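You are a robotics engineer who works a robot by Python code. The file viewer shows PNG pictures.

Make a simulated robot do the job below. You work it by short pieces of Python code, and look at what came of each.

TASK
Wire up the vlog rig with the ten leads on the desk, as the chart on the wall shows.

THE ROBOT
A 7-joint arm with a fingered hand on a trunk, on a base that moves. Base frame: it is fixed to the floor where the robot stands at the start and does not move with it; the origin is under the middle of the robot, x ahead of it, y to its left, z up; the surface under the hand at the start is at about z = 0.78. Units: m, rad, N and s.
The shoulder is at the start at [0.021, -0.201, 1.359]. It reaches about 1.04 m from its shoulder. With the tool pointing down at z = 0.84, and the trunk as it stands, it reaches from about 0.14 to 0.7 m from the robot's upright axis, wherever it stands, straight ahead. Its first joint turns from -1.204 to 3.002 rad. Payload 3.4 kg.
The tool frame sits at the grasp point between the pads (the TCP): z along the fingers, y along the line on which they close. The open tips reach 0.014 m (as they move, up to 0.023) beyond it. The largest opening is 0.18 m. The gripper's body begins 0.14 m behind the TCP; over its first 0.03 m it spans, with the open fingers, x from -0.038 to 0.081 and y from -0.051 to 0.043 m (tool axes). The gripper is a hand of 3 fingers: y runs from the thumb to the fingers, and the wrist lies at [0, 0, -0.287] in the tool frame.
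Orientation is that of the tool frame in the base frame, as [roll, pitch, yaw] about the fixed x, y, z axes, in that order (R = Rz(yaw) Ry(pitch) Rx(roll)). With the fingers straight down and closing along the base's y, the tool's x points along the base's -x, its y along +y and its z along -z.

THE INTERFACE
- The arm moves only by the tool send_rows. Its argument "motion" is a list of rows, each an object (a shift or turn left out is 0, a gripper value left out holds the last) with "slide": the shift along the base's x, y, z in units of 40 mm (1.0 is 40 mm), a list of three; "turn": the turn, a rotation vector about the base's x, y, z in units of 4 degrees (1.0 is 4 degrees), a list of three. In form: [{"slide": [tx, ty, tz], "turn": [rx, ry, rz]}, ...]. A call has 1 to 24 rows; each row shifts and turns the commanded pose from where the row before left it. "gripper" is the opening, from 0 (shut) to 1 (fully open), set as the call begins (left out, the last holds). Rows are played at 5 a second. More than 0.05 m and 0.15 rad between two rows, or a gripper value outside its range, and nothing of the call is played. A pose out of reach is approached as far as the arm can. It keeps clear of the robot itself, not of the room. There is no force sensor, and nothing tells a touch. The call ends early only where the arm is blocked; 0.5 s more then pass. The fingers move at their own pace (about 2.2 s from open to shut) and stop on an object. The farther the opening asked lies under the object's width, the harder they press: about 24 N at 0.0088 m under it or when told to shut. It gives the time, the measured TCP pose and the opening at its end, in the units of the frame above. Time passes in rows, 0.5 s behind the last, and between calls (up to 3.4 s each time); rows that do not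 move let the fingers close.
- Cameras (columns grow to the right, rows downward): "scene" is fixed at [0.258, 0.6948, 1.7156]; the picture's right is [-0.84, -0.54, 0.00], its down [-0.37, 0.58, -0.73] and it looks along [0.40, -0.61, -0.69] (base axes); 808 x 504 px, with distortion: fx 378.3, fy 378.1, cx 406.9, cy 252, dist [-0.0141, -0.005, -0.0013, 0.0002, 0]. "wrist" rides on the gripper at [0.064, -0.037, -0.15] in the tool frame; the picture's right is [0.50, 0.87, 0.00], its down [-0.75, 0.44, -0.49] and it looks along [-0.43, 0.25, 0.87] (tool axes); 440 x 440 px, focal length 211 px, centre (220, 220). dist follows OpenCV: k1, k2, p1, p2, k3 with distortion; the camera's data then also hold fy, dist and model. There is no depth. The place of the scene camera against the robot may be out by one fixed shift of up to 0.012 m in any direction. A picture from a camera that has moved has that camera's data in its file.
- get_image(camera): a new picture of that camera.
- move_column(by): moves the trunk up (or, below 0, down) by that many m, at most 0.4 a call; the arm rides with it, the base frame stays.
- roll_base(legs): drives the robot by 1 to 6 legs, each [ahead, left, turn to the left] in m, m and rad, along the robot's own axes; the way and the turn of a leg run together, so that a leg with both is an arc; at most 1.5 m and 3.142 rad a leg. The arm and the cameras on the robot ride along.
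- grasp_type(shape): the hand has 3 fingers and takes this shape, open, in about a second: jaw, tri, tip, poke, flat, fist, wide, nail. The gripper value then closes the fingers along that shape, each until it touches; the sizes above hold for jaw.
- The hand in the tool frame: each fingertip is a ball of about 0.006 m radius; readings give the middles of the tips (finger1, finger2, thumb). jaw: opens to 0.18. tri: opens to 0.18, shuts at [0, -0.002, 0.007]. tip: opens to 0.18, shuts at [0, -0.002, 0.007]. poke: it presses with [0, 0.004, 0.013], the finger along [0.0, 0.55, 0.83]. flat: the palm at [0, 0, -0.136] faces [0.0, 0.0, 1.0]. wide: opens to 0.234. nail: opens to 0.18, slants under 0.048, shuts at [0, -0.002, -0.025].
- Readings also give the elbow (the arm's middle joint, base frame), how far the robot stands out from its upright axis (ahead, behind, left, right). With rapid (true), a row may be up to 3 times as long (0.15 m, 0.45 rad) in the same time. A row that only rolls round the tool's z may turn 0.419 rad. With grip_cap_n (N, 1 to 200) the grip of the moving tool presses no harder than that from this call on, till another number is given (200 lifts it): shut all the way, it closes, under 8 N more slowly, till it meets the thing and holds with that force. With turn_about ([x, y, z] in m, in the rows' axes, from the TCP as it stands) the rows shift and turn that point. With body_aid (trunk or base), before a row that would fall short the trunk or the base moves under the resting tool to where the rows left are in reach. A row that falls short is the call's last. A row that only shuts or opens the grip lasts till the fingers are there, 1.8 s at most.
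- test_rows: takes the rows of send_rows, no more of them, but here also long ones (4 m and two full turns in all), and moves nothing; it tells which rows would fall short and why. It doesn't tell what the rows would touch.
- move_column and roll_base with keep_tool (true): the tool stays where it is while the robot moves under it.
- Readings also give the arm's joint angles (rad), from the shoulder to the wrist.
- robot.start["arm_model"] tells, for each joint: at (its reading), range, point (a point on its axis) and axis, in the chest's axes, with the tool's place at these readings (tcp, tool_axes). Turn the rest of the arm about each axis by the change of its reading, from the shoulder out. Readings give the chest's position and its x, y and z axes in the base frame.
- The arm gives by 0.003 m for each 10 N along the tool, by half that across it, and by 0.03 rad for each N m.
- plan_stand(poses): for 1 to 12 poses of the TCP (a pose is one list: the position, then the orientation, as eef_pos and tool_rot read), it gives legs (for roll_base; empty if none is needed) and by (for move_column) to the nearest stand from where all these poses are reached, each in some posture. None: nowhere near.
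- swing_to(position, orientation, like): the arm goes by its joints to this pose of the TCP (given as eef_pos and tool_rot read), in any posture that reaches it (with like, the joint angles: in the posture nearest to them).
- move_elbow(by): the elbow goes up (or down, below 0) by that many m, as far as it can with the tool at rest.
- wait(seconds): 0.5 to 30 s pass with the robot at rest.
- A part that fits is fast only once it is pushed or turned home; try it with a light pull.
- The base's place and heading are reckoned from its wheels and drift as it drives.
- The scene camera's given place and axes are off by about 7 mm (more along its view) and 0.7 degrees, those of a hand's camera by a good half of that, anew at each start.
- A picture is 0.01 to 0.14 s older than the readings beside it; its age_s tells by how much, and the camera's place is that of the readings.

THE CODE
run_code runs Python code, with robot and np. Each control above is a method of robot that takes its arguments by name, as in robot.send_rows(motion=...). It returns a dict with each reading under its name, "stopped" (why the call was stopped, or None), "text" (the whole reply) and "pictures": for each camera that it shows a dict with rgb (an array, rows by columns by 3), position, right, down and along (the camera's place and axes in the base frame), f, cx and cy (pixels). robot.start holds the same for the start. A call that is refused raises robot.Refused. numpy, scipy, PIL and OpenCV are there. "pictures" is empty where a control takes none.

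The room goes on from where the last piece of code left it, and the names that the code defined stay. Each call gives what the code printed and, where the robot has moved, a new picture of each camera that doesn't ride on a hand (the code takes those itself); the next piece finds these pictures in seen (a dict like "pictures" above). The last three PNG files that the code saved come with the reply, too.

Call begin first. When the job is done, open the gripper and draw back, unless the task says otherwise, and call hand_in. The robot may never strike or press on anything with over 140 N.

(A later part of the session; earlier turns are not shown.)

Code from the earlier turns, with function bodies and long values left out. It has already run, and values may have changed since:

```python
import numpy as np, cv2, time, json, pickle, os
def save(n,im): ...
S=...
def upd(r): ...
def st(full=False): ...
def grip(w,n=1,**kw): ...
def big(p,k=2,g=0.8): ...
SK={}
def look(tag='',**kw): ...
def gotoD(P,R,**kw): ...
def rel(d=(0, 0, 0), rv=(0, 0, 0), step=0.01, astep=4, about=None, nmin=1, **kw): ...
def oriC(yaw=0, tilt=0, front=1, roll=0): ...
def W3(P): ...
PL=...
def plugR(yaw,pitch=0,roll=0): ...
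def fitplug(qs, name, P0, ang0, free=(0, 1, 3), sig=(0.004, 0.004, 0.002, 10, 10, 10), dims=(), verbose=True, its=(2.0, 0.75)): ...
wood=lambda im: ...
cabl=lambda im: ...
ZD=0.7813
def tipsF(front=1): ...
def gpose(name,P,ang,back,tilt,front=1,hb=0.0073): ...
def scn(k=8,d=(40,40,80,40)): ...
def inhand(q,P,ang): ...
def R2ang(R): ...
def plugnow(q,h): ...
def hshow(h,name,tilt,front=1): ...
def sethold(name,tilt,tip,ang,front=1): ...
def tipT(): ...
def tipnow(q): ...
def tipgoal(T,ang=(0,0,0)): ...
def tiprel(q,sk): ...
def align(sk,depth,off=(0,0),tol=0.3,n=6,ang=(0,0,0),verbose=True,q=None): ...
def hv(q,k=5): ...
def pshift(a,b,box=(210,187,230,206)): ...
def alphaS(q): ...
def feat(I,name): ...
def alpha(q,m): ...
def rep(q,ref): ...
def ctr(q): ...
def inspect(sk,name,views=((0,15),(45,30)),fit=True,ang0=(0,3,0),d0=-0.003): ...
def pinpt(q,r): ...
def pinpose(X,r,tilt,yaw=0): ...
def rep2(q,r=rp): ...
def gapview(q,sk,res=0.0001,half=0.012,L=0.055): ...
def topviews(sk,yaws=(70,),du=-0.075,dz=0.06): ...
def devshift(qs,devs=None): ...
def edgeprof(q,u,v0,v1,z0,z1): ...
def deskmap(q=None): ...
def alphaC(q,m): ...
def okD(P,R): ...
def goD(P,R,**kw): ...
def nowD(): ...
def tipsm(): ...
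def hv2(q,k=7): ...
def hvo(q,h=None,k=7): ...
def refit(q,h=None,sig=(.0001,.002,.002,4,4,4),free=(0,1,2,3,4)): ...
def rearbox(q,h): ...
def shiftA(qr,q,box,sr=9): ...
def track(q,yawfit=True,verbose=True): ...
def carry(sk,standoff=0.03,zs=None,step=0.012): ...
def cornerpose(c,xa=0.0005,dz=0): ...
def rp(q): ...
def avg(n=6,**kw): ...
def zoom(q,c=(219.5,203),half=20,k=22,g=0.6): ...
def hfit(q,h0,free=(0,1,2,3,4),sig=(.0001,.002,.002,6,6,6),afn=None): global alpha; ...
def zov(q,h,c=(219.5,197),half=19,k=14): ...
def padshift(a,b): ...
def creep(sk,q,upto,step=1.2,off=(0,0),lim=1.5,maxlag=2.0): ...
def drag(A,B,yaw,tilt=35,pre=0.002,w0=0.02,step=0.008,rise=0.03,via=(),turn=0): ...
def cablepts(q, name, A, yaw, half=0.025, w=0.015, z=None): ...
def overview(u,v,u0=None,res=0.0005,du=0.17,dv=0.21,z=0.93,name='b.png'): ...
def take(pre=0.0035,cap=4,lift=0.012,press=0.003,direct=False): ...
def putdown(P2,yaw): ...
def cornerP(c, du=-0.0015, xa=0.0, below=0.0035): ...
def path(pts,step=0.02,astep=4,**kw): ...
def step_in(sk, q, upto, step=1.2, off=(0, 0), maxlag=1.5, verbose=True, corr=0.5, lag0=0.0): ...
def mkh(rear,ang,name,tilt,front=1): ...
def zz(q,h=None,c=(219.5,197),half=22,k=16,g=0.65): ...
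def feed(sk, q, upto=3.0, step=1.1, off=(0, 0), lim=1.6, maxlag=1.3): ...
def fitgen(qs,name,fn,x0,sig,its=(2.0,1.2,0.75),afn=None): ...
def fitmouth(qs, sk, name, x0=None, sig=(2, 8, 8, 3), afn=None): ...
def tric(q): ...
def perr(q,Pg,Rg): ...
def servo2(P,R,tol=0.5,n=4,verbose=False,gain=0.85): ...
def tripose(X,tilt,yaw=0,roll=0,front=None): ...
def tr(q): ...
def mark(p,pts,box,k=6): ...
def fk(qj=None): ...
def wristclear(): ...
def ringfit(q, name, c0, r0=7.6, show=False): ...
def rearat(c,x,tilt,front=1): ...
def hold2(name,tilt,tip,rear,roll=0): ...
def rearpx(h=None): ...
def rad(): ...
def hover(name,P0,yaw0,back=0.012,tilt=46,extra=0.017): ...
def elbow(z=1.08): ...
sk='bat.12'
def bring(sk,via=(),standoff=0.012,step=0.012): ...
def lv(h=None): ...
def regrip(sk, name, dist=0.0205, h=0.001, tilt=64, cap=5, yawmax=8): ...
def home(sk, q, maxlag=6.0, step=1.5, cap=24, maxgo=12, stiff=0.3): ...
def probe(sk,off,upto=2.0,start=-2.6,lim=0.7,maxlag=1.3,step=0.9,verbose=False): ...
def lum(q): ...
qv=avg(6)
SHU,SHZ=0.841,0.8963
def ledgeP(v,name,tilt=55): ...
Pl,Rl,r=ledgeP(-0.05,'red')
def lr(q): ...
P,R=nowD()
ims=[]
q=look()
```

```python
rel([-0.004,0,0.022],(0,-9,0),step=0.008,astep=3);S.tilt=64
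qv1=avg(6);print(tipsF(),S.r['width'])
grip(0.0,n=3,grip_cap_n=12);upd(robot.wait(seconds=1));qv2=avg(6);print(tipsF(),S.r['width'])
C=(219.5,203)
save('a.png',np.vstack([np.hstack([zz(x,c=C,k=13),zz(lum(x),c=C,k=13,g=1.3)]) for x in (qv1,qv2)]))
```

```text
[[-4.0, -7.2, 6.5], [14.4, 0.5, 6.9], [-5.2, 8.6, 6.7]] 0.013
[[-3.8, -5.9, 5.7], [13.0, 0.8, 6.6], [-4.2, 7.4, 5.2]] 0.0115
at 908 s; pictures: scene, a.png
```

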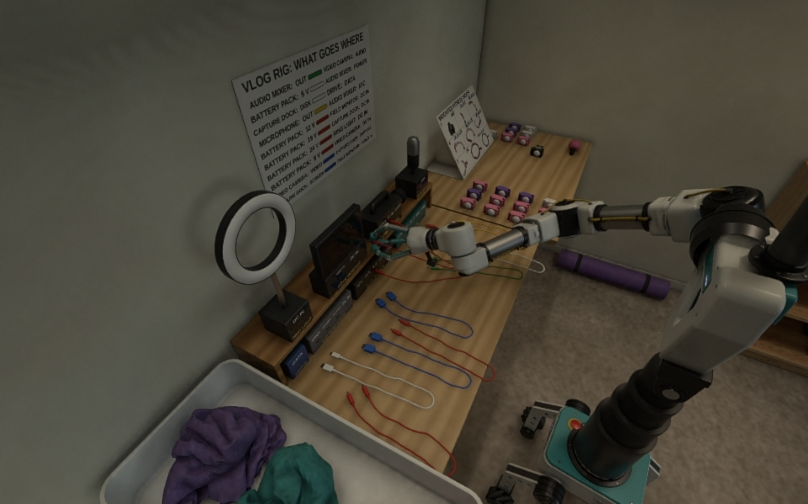

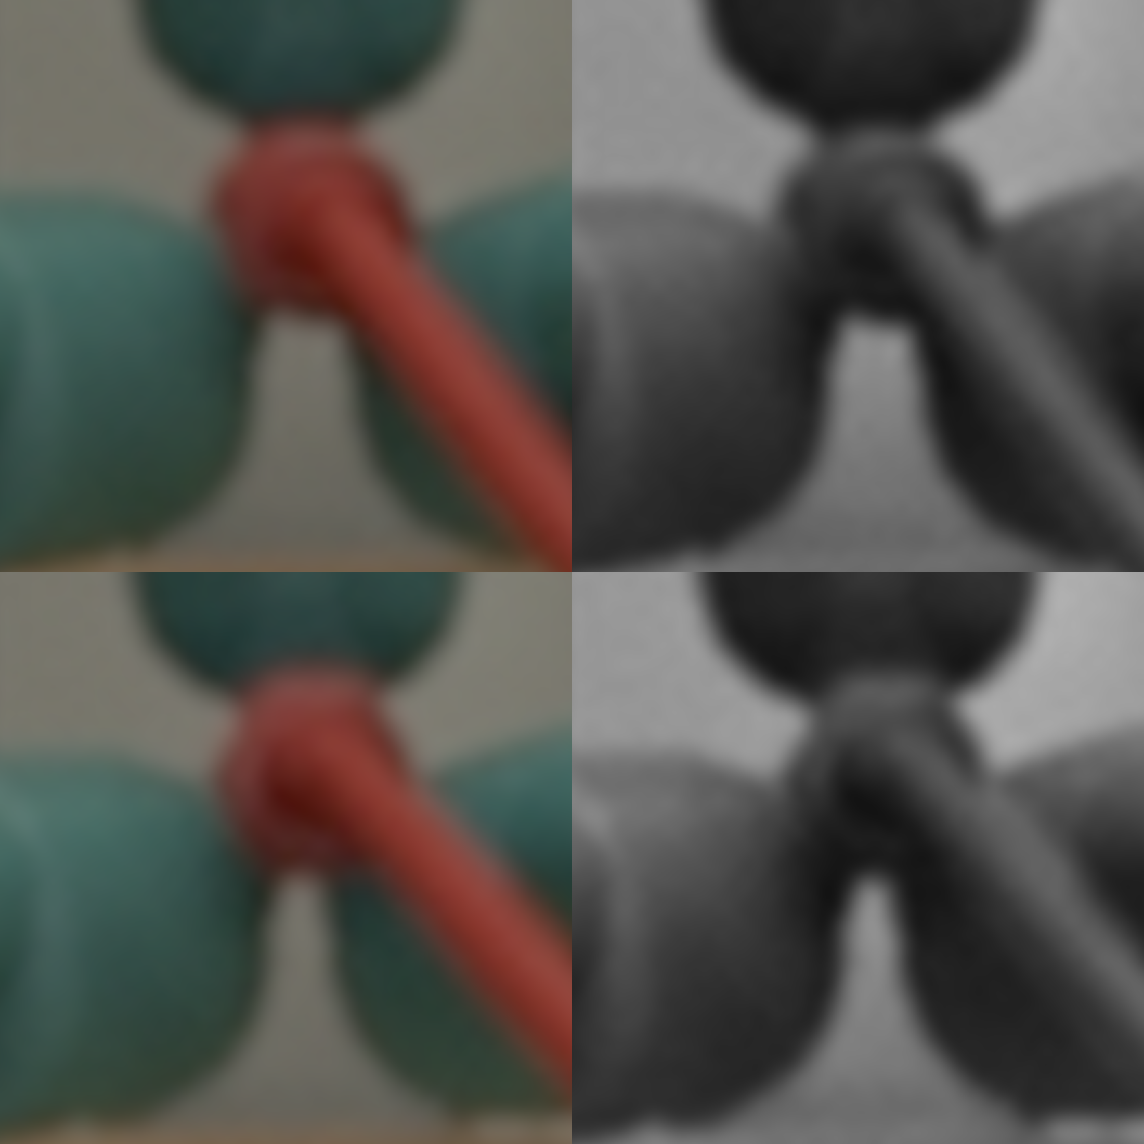

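```python
src='''
def holdpx(rear,front,xr,k=13,C=(219.5,203),half=22,roll=0):
    # rear and front centres as read in the upright zoom picture
    n=2*half*k;f=lambda p:np.array([C[0]-half+(n-1-p[0])/k,C[1]-half+(n-1-p[1])/k]);m=PL[S.name];L=m['L']*1000
    r=rearat(f(rear),xr,S.tilt);fr=rearat(f(front),xr+L,S.tilt)
    for i in range(3): d=(fr-r)/np.linalg.norm(fr-r);fr=rearat(f(front),xr+L*d[0],S.tilt)
    hold2(S.name,S.tilt,r+d*(L+m['tl']*1000),r,roll);print('  ',hshow(S.h,S.name,S.tilt))
def two(q,h=None,k=13,C=(219.5,203),g=1.3,half=22): return np.hstack([zz(q,h,c=C,k=k,half=half),zz(lum(q),h,c=C,k=k,g=g,half=half)])
'''
open('lib11.py','a').write(src);exec(src)
PL['red']['tl']=0.009
holdpx((314,191.5),(304,223),-7.5);qref=qv2
sk='mon.DC'
P,R=nowD();Pg,Rg=tipgoal(SK[sk]+[-0.015,0,0]);print(R2ang(Rg@oriC(0,64,1).T))
qv=bring(sk,via=[(P+[-0.035,0,0.004],R)],standoff=0.012,step=0.015)
print(shiftA(qref,qv,rearbox(qref,S.h),6))
save('a.png',np.vstack([two(qref,S.h),two(qv,S.h,g=0.9)]))
```

```text
tip [27.42 -1.35 -1.17] rear [-7.5  -1.79  1.14] ang [ 0.73 -3.79 -0.  ]
[-0.7297  3.7886  0.0482]
  at [array([-10.16,   0.69,   0.81]), array([ 0.1 , -0.14,  0.13])] [[-3.6, -6.4, 6.8], [13.0, 0.8, 6.6], [-4.2, 7.4, 5.2]] 0.0106
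[0.1524 0.1342 0.9778]
at 911 s; pictures: scene, a.png
```

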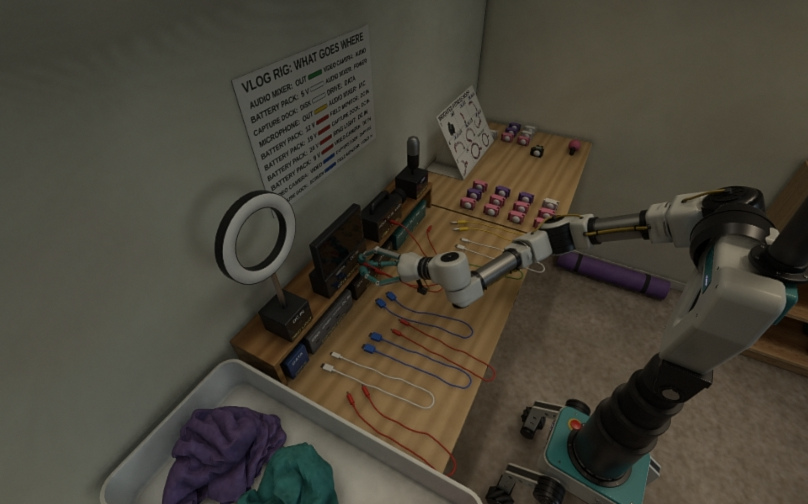

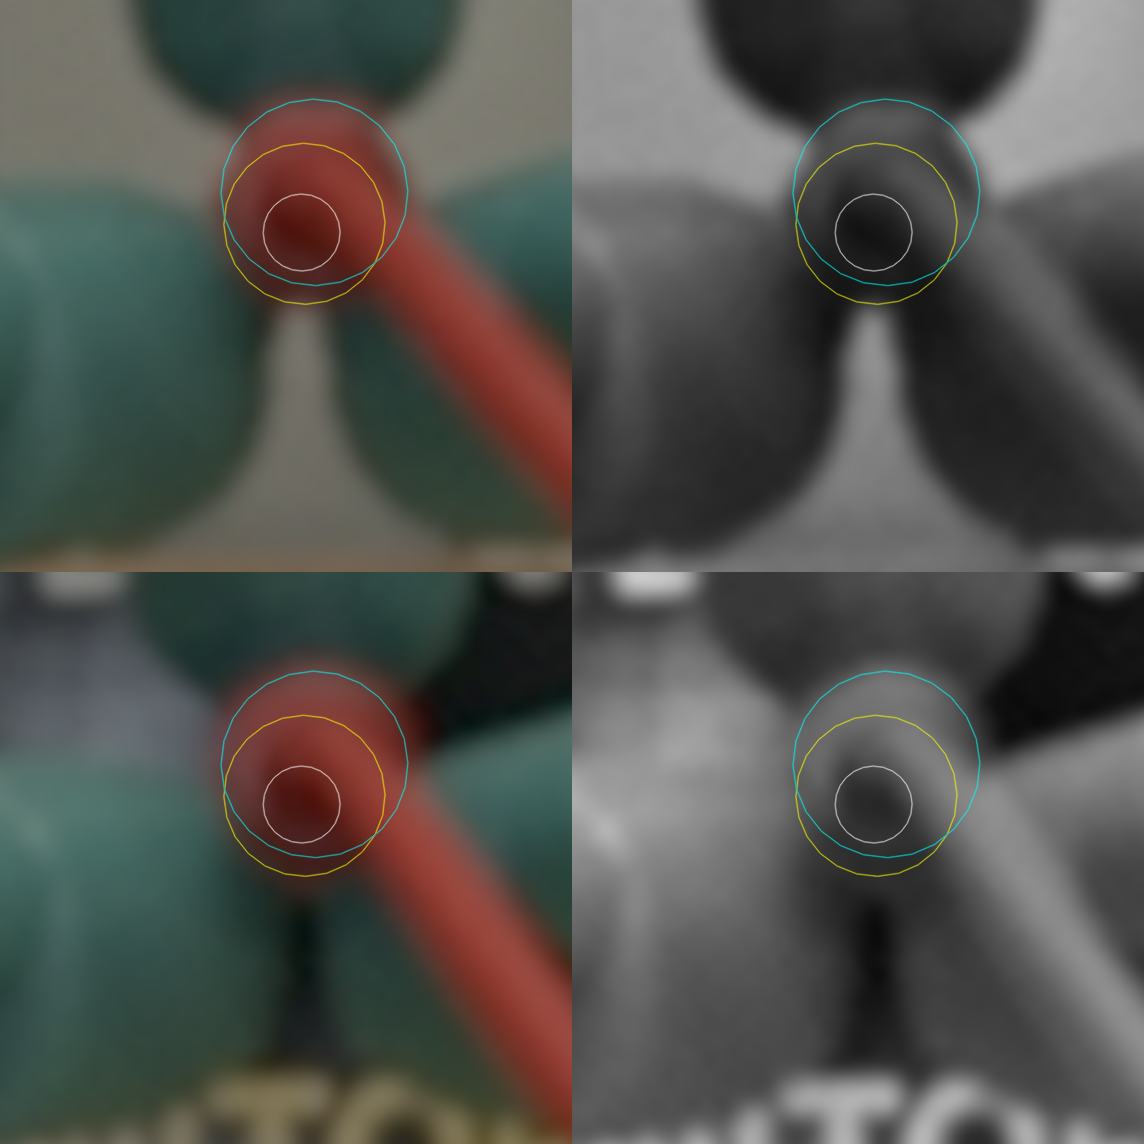

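```python
q=align(sk,-4,off=(0,0.3),tol=0.35,n=3,q=qv);qa=q
q=step_in(sk,q,6,step=1.2,maxlag=1.7,off=(0,0.3));print(tipsF(),shiftA(qa,q,rearbox(qa,S.h),6))
save('a.png',two(q,S.h,g=0.9))
```

```text
al 0 [-10.16   0.69   0.81] [ 0.1  -0.14  0.13] 25
  al 1 [-4.2   0.54  0.29] [ 0.06 -0.22  0.13] 23
  al 2 [-3.33 -0.23  0.11] [ 0.09 -0.14  0.12] 23
   in [-3.17 -0.63  0.44] [ 0.1 -0.1  0.1] lag 1.04 0.0107 22
   in [-2.31 -0.69  0.29] [ 0.1 -0.1  0.1] lag 1.39 0.0107 21
   in [-1.69 -0.42  0.3 ] [ 0.1 -0.1  0.1] lag 1.96 0.0107 22
[[-3.0, -6.2, 6.4], [13.0, 0.8, 6.6], [-4.2, 7.4, 5.2]] [ 1.0157 -0.3607  0.9663]
at 914 s; pictures: scene, a.png
```

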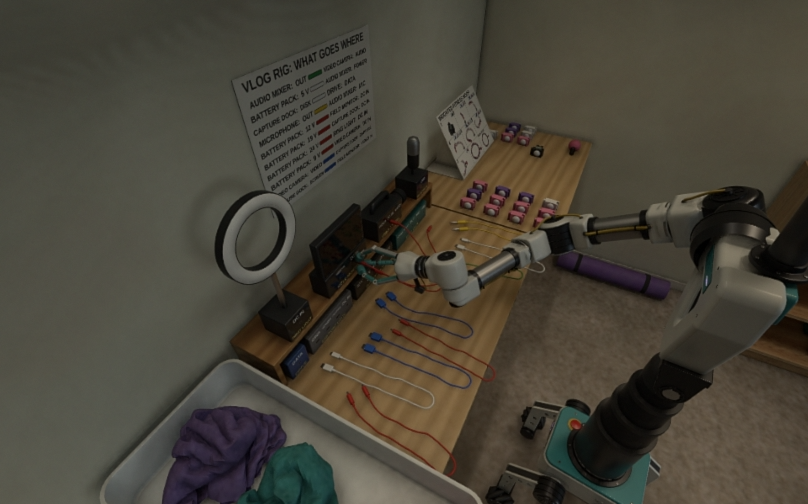

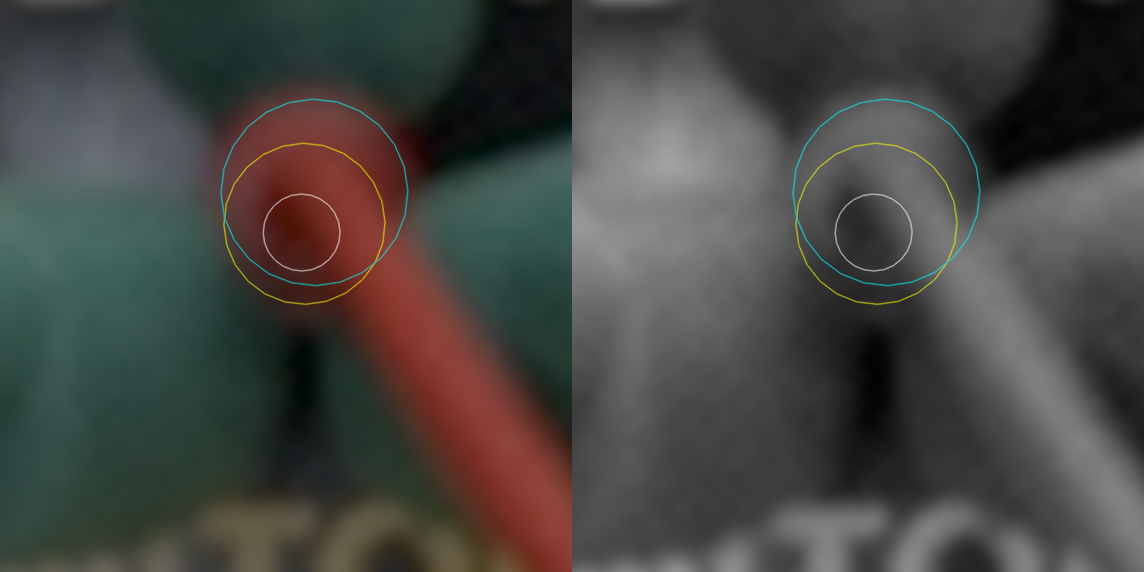

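```python
src='''
def poke(sk,off,d0,go=4.0,maxlag=1.8,step=1.0,verbose=False):
    # d0: nominal depth at which the tip is surely clear of the face
    q=look();T,a=tiprel(q,sk)
    if T[0]>d0+0.4: rel([(d0-T[0]-max(S.lag,0)*0.7)/1000,0,0])
    S.lag=0;q=align(sk,d0,off=off,tol=0.4,n=3,verbose=False,ang=S.ang)
    ref=q;box=rearbox(q,S.h);T,a=tiprel(q,sk);cmd=T[0];L=[]
    while T[0]<d0+go:
        c=(np.array(off)-T[1:])*0.5 if cmd-T[0]<1.0 else np.zeros(2)
        rel(np.r_[step,np.clip(c,-0.4,0.4)]/1000);cmd+=step;q=look();T,a=tiprel(q,sk);sh=shiftA(ref,q,box,5);L.append('%.1f/%.1f(%.1f,%.1f)'%(T[0],cmd-T[0],sh[0],sh[1]))
        if cmd-T[0]>maxlag: break
    S.lag=cmd-T[0];print(' poke',off,'->',T.round(2),'lag %.2f'%S.lag,' '.join(L));S.pq=(ref,q)
    return q,T[0]
S.ang=(0,0,0)
'''
open('lib11.py','a').write(src);exec(src)
for off in ((1.7,0.3),(-1.7,0.3),(0,2.0),(0,-1.4)):
    q,d=poke(sk,off,-5,go=5.5)
    if d>-0.3: break
print(tipsF(),shiftA(qa,S.pq[0],rearbox(qa,S.h),6))
save('a.png',np.vstack([two(S.pq[0],S.h,g=0.9,k=10),two(q,S.h,g=0.9,k=10)]))
```

```text
poke (1.7, 0.3) -> [-0.18  1.73  0.46] lag 1.83 -4.7/0.3(0.1,0.0) -3.4/0.0(-0.2,-0.1) -1.9/-0.4(0.3,-0.4) -1.9/0.5(0.2,-0.5) -1.3/1.0(1.9,-1.0) -1.1/1.8(2.0,-1.0) -0.2/1.8(2.5,-1.1)
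[[-3.5, -4.6, 7.7], [12.9, 1.6, 6.4], [-4.2, 7.4, 5.2]] [0.3916 0.0318 0.9874]
at 919 s; pictures: scene, a.png
```

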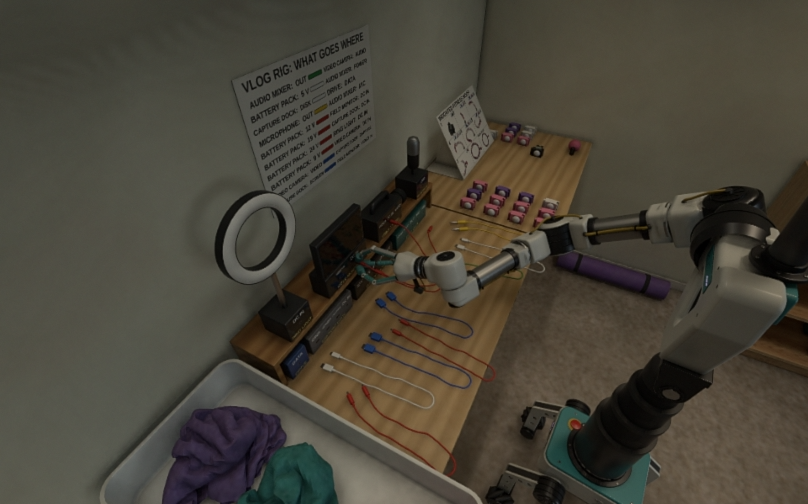

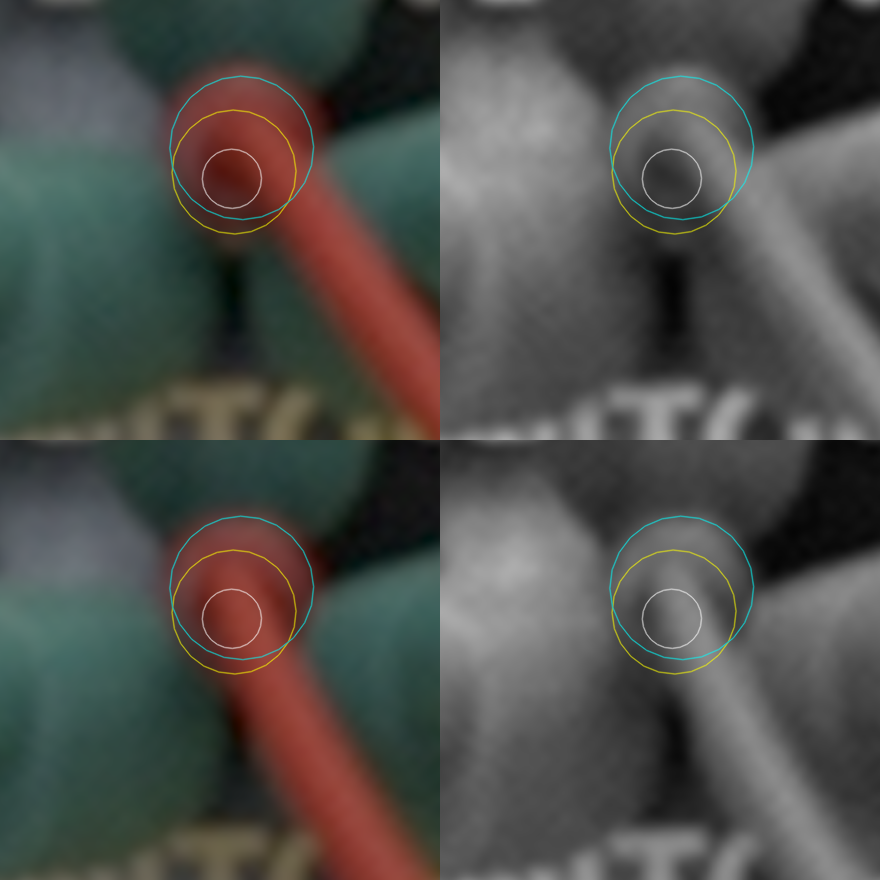

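```python
ims=[]
for off in ((7,0.3),(-1.7,0.3),(0,2.0),(0,-1.4)):
    q,d=poke(sk,off,-6,go=7,maxlag=1.5);ims.append(np.vstack([zz(S.pq[0],S.h,c=C,k=9),zz(q,S.h,c=C,k=9)]))
    if d>0.3: break
print(tipsF());save('a.png',np.hstack(ims))
```

```text
poke (7, 0.3) -> [-2.09  7.07  0.18] lag 2.03 -4.6/-0.5(-0.1,0.2) -4.5/0.4(-0.1,0.3) -3.1/0.1(-0.0,0.2) -2.5/0.5(-0.1,0.5) -2.2/1.1(-0.2,0.4) -2.1/2.0(-0.3,0.4)
 poke (-1.7, 0.3) -> [-0.96 -1.56  0.71] lag 1.97 -5.9/0.9(0.0,0.1) -4.4/0.4(0.0,0.1) -3.2/0.2(0.1,0.0) -3.2/1.2(0.1,0.0) -1.8/0.8(-0.2,0.0) -1.2/1.2(-0.7,0.2) -1.0/2.0(-0.7,0.2)
 poke (0, 2.0) -> [0.45 0.72 1.99] lag 1.95 -6.1/0.5(0.0,0.1) -4.5/-0.1(0.0,-0.0) -4.6/1.0(-0.1,0.1) -2.9/0.3(0.2,0.0) -2.4/0.8(0.7,0.0) -1.1/0.5(0.9,-0.2) -0.6/1.0(0.7,-0.0) 0.3/1.1(0.9,-0.1) 0.5/2.0(0.7,0.0)
[[-2.5, -5.7, 6.8], [13.9, 0.6, 6.6], [-4.4, 7.7, 6.0]]
at 937 s; pictures: scene, a.png
```

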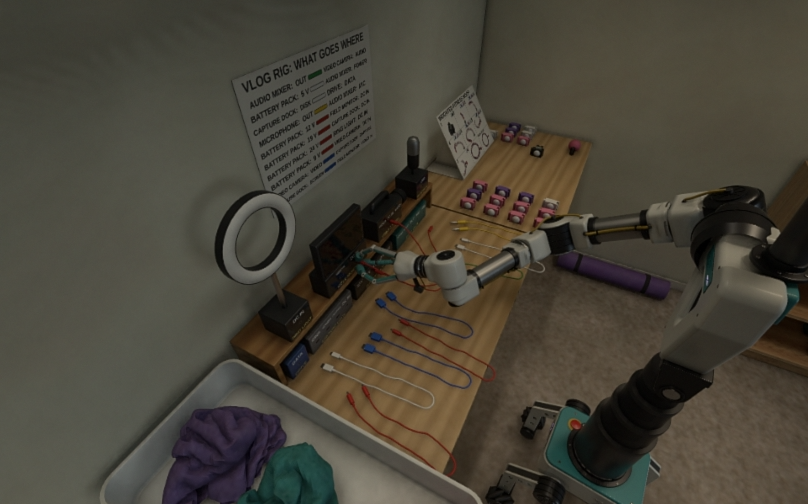

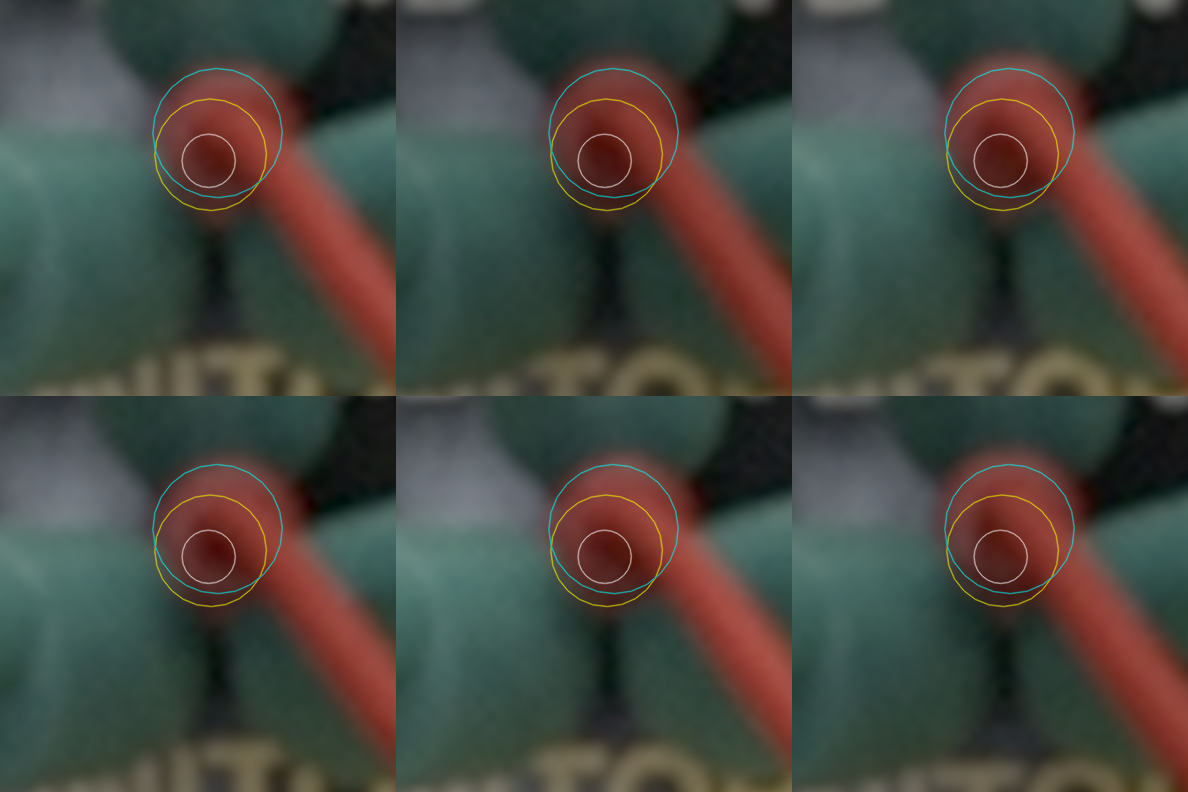

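```python
rel([-0.001,-0.0005,0]);S.front=1
q=home(sk,q,maxlag=5.5);save('a.png',two(q,S.h,g=0.9,k=10))
```

```text
c [-20.7   1.8  -0.7] [-0.6  3.7  0.2] [[-2.6, -5.2, 6.6], [12.6, -0.1, 6.0], [-3.9, 4.8, 5.8]] 0.0117 22
   push [-20.53   1.81  -0.74] lag 1.33 adv 0.17 [[-2.6, -5.2, 6.6], [13.0, 0.0, 5.8], [-4.0, 6.8, 4.9]] 21
   push [-19.87   1.89  -0.69] lag 2.17 adv 0.66 [[-2.6, -5.2, 6.6], [13.0, 0.0, 5.8], [-4.0, 6.8, 4.9]] 20
   push [-19.5    1.92  -0.73] lag 3.29 adv 0.38 [[-2.6, -5.2, 6.6], [13.0, 0.0, 5.8], [-4.0, 6.8, 4.9]] 20
   push [-18.56   2.01  -0.9 ] lag 3.86 adv 0.93 [[-2.6, -5.2, 6.6], [13.0, 0.0, 5.8], [-3.1, 7.2, 6.0]] 19
   push [-17.89   2.    -1.03] lag 4.68 adv 0.68 [[-3.6, -5.7, 6.3], [13.0, 0.0, 5.8], [-3.1, 7.2, 6.0]] 20
   push [-17.33   2.2   -1.1 ] lag 5.63 adv 0.56 [[-3.6, -5.7, 6.3], [13.0, 0.0, 5.8], [-3.1, 7.2, 6.0]] 19
at 942 s; pictures: scene, a.png
```

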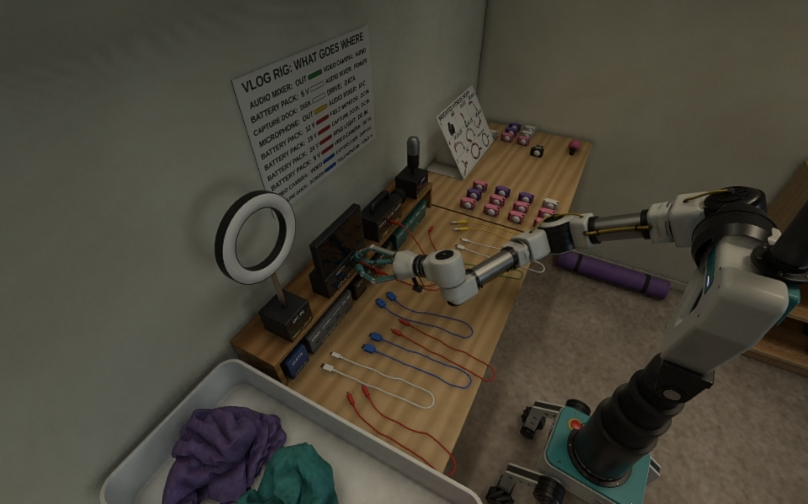

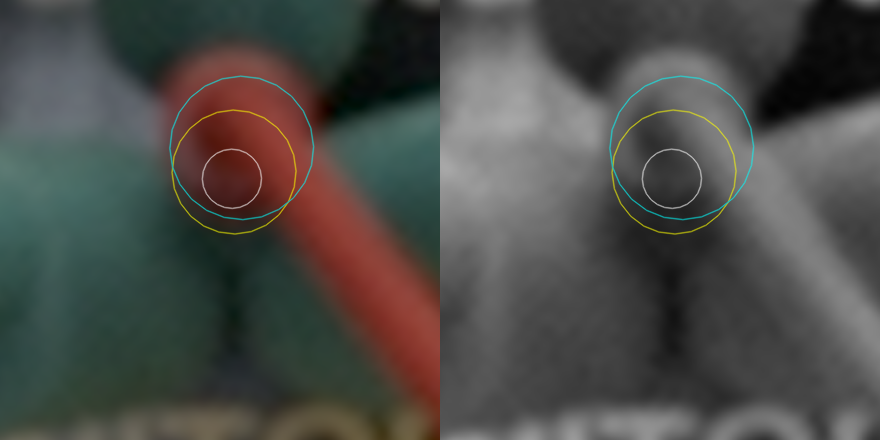

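```python
src='''
def more(sk,q,moves,lag0=None):
    cmd=(tric(q)-SK[sk])[0]*1000+(S.lag if lag0 is None else lag0)
    for d in moves:
        p=(tric(q)-SK[sk])[0]*1000;rel(np.array(d)/1000);cmd+=d[0];q=look();c=(tric(q)-SK[sk])*1000;S.lag=cmd-c[0]
        print('   push',c.round(2),'lag %.2f'%S.lag,'adv %.2f'%(c[0]-p),tipsF(),q['n'])
    return q
'''
open('lib11.py','a').write(src);exec(src)
q=more(sk,q,[(-1,-0.5,-1.5),(0,-0.3,-1.5),(1.2,0,0),(1.2,0,0)]);save('a.png',two(q,S.h,g=0.9,k=10))
```

```text
push [-17.4    2.1   -1.21] lag 4.70 adv -0.07 [[-2.5, -5.4, 5.8], [13.0, 0.0, 5.8], [-3.1, 7.2, 6.0]] 19
   push [-17.4    2.07  -1.4 ] lag 4.69 adv 0.01 [[-2.5, -5.4, 5.8], [13.0, 0.0, 5.8], [-3.1, 7.2, 6.0]] 18
   push [-14.5    1.82  -2.25] lag 2.99 adv 2.90 [[-2.5, -5.4, 5.8], [13.0, 0.0, 5.8], [-3.1, 7.2, 6.0]] 18
   push [-14.04   1.73  -2.28] lag 3.73 adv 0.46 [[-2.5, -5.4, 5.8], [13.0, 0.0, 5.8], [-4.3, 6.7, 5.5]] 18
at 943 s; pictures: scene, a.png
```

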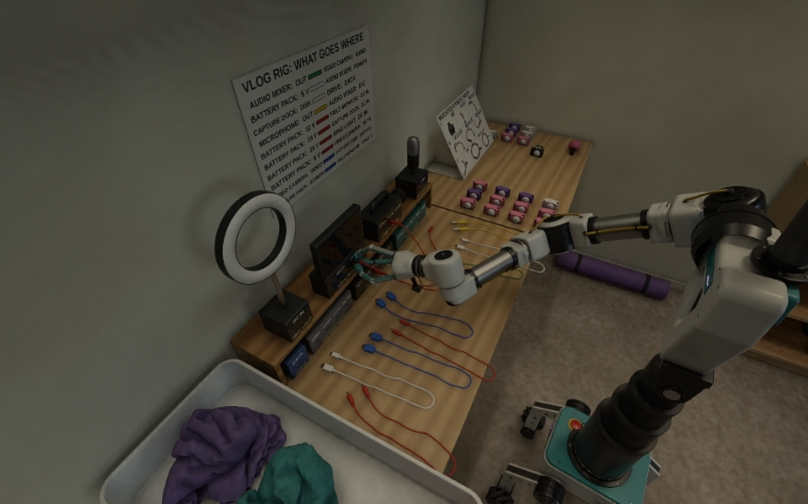

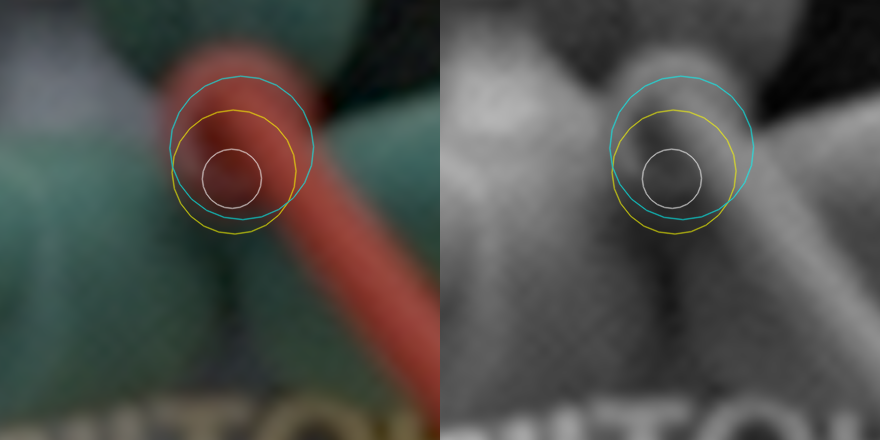

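```python
src='''
def letgo(sk,name,w1=0.010,w2=0.022,up=0.035):
    m=PL[name];rel([-(S.lag-0.5)/1000,0,0]);grip(m['W']+w1,n=3,grip_cap_n=5);rel([-0.008,0,0],step=0.004)
    grip(m['W']+w2,n=2);rel([-0.012,0,0.006],step=0.006);rel([-0.012,0,up],step=0.012)
'''
open('lib11.py','a').write(src);exec(src)
q=more(sk,q,[(1.3,0,0),(1.3,0,0)])
letgo(sk,'red')
out=inspect(sk,'red',views=((0,20),),fit=False);q=S.q
save('a.png',np.hstack([big(q,2)[::-1,::-1],cv2.resize(gapview(q,sk),None,fx=1.6,fy=1.6)]))
```

```text
push [-13.85   1.69  -2.28] lag 4.84 adv 0.19 [[-2.5, -5.4, 5.8], [13.0, 0.0, 5.8], [-4.9, 7.0, 5.8]] 18
   push [-13.68   1.73  -2.23] lag 5.97 adv 0.17 [[-2.5, -5.4, 5.8], [13.0, 0.0, 5.8], [-4.9, 7.0, 5.8]] 18
at 953 s; pictures: scene, a.png
```

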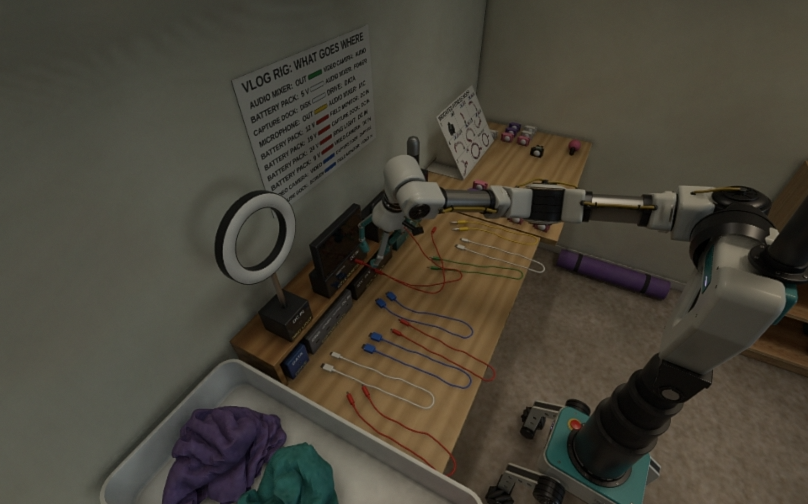

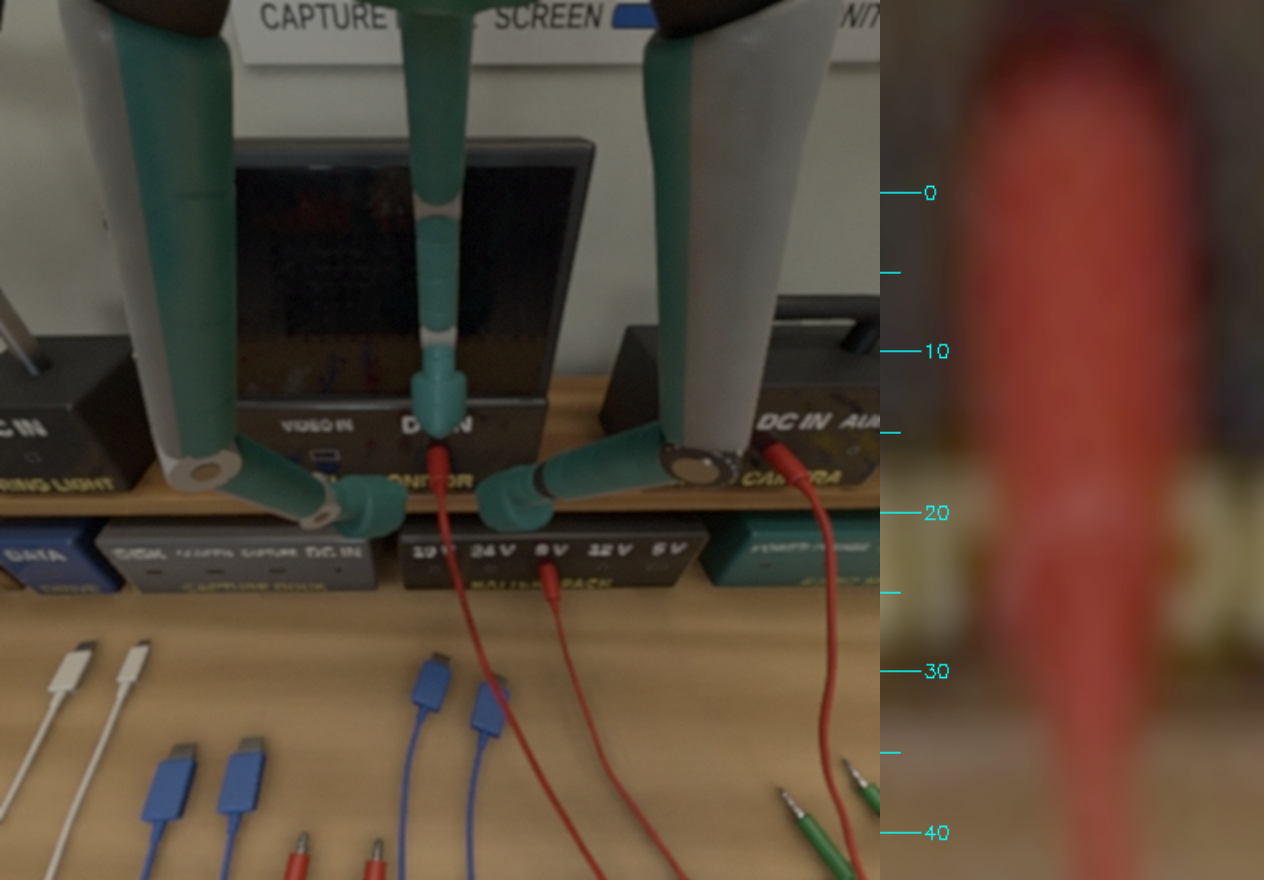

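```python
P,R=nowD();gotoD([0.66,0.0,1.02],R);elbow()
r=overview(0.70,-0.25)
save('a.png',big(S.q,2)[::-1,::-1])
```

```text
at 958 s; pictures: scene, b.png, a.png
```

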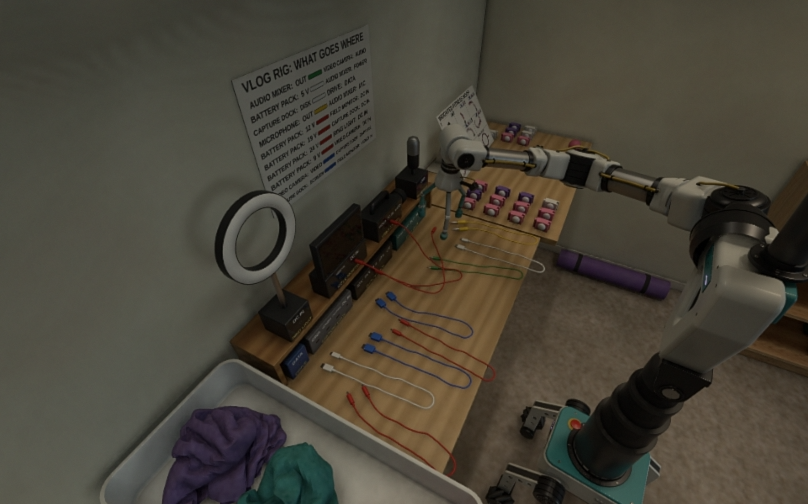

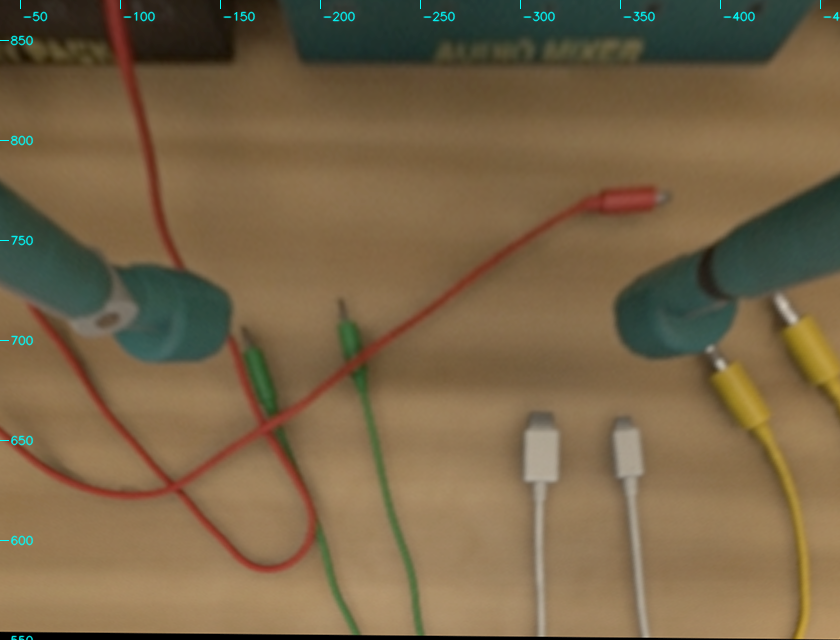

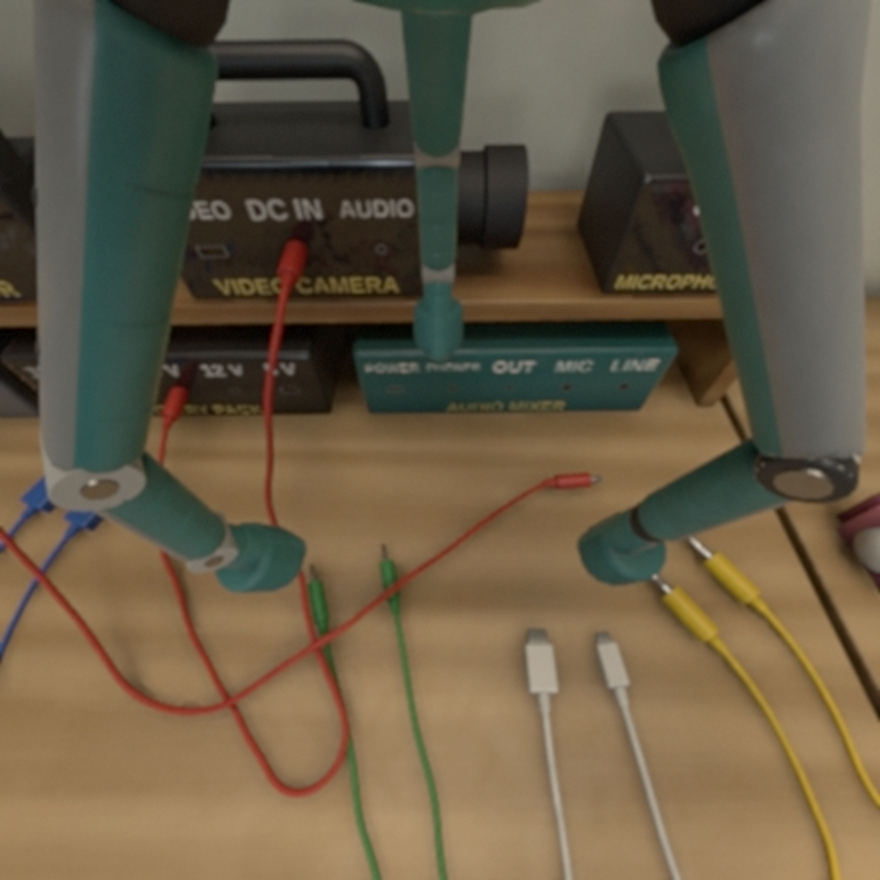

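```python
q0=S.q
P,a=fitplug([q0],'red',np.array([0.771,-0.367,ZD+0.0055]),(-88,0,0),its=(3,1.5,0.75));S.plug=(P,a)
mid=P-plugR(*a)[:,0]*0.013
S.name='red';S.tilt=40;S.front=1
Pg,Rg=pinpose([mid[0],mid[1],ZD+0.0073],0.0155,40,-58);print(Pg,okD(Pg,Rg))
grip(0.032,n=2,grip_cap_n=2)
goD(Pg+[-0.01,0,0.06],Rg,astep=8);q=servo2(Pg+[0,0,0.02],Rg,tol=1,n=1);print(q['n'],wristclear());st(1)
P,a=fitplug([q0,q],'red',P,a,its=(1.5,0.75));mid=P-plugR(*a)[:,0]*0.013
Pg,Rg=pinpose([mid[0],mid[1],ZD+0.0073],0.0155,40,-58)
save('a.png',big(q,2)[::-1,::-1])
```

```text
fit red [ 770.1  -365.04  786.8   -85.75    0.      0.  ]  rms 0.106
[ 0.7699 -0.3533  0.7989] True
9 (160, 0.63)
t 965.1 pos [0.799, -0.2795, 0.8182] rot [2.747, 0.59, 1.575] w 0.0309 jaw
 tips [[0.0193, 0.0111, 0.0076], [-0.0184, 0.0114, 0.0064], [-0.0009, -0.0222, 0.0082]] 
 q [1.182, 0.393, -1.384, 1.169, 0.496, -1.532, 0.709] elbow [0.3734, -0.3183, 1.066] trunk [-0.324, 0.218] base [-0.0029, 0.0006, -0.003] chest [0.0211, -0.0045, 1.2171]
fit red [ 770.27 -365.91  786.8   -85.7     0.      0.  ]  rms 0.140
at 965 s; pictures: scene, a.png
```

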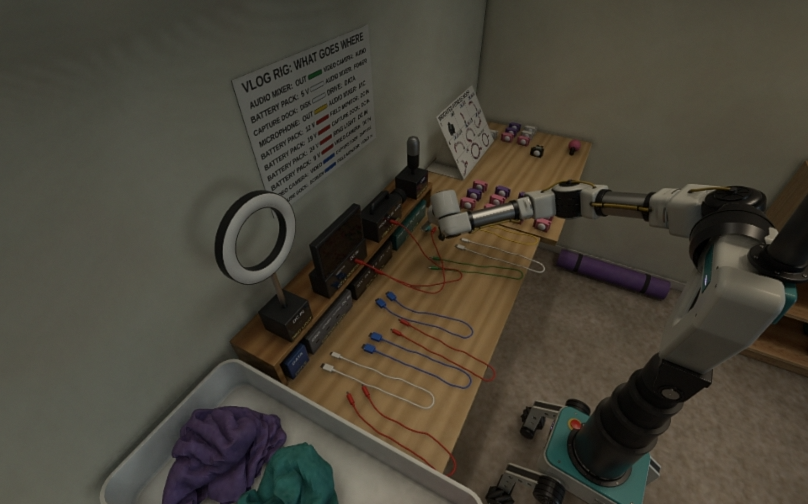

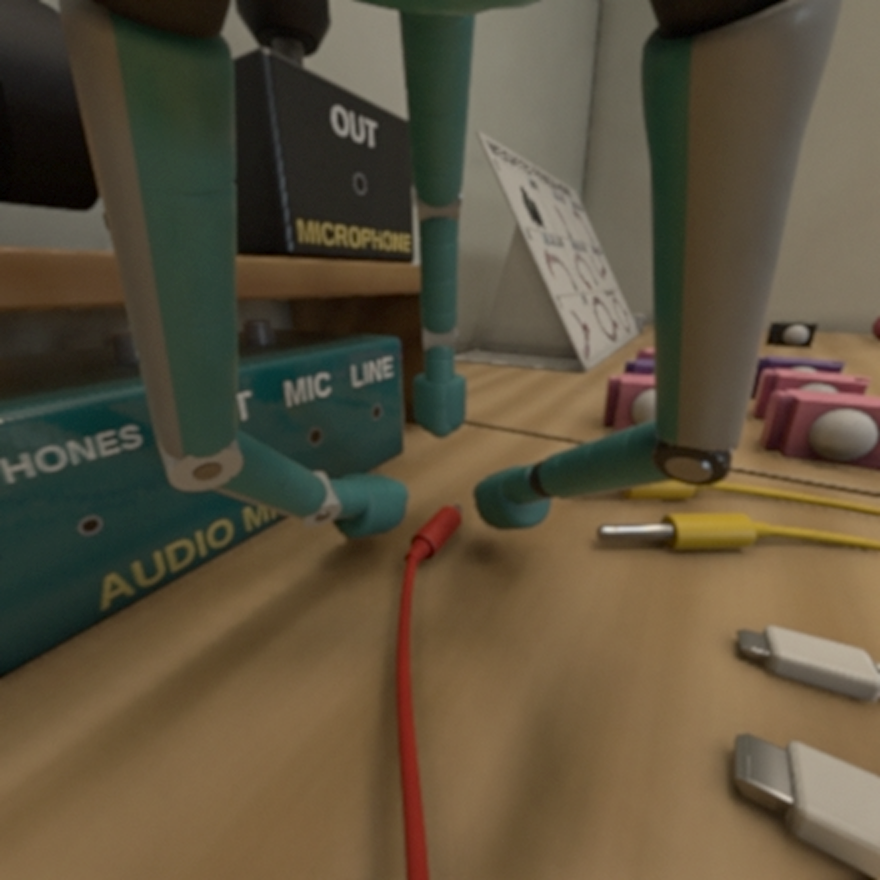

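```python
grip(0.027,n=1,grip_cap_n=2)
q=servo2(Pg+[0,0,0.003],Rg,tol=0.7,n=2);rel([0,0,-0.004]);q=look();ims=[hv2(q)];print(perr(q,Pg,Rg))
grip(0.004,n=8,grip_cap_n=2.5);q=look();ims.append(hv2(q));print(tipsF(),S.r['width'])
rel([0,0,0.015],step=0.005);q=look();ims.append(hv2(q));print(tipsF(),S.r['width'])
save('a.png',np.hstack(ims))
```

```text
(array([-0.53, -0.24,  1.77]), array([-0.03,  0.08, -0.22]))
[[-5.4, -11.0, 6.7], [8.6, 0.5, 5.8], [-6.0, 10.8, 7.5]] 0.0116
[[-7.0, -11.0, 6.5], [7.5, -0.2, 6.1], [-6.0, 10.8, 7.5]] 0.0121
at 971 s; pictures: scene, a.png
```

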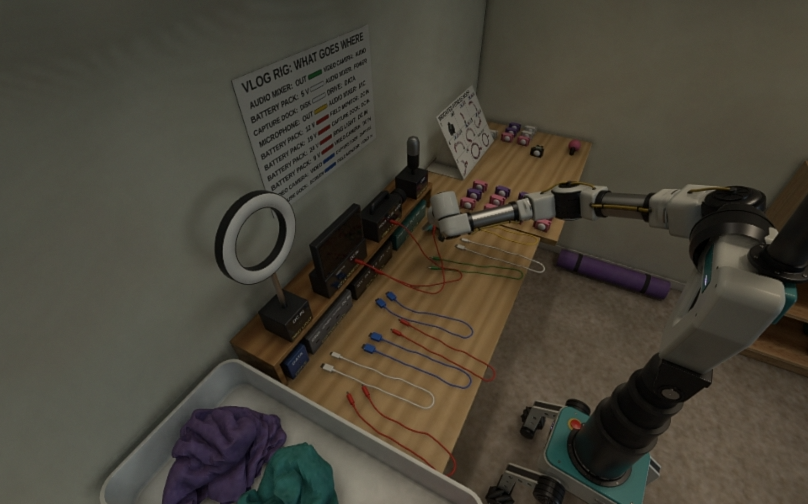

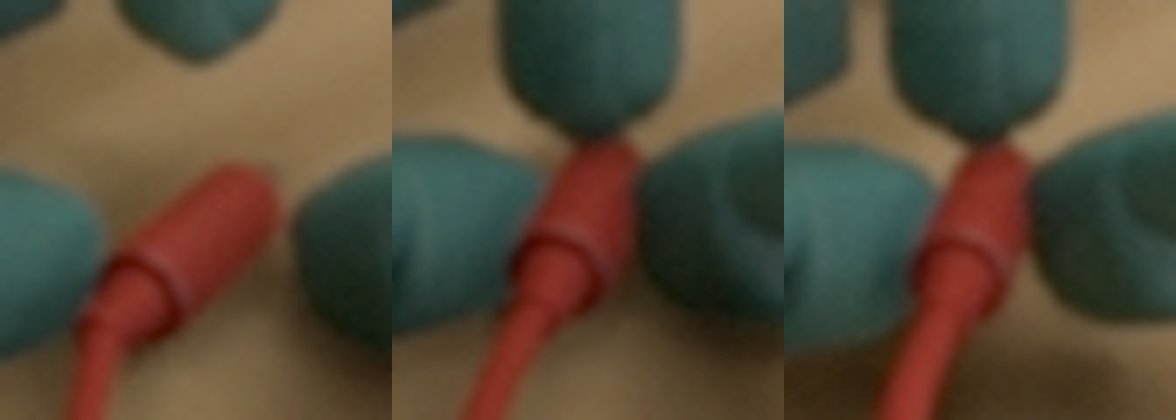

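```python
P,R=nowD()
w=[(np.array([0.745,-0.32,0.825]),oriC(-35,42,1)),(np.array([0.67,-0.27,0.84]),oriC(-15,44,1)),(np.array([0.59,-0.18,0.845]),oriC(-5,44,1)),(np.array([0.575,-0.09,0.845]),oriC(0,44,1)),(np.array([0.66,-0.085,0.83]),oriC(8,44,1)),(np.array([0.755,-0.098,0.815]),oriC(12,44,1))]
print([okD(*x) for x in w])
path(w,step=0.016);q=look();print(tipsF(),S.r['width'])
save('a.png',big(q,2)[::-1,::-1])
```

```text
[True, True, True, True, True, True]
[[-5.9, -11.5, 7.0], [7.4, -0.0, 5.4], [-6.0, 10.8, 7.5]] 0.0118
at 980 s; pictures: scene, a.png
```

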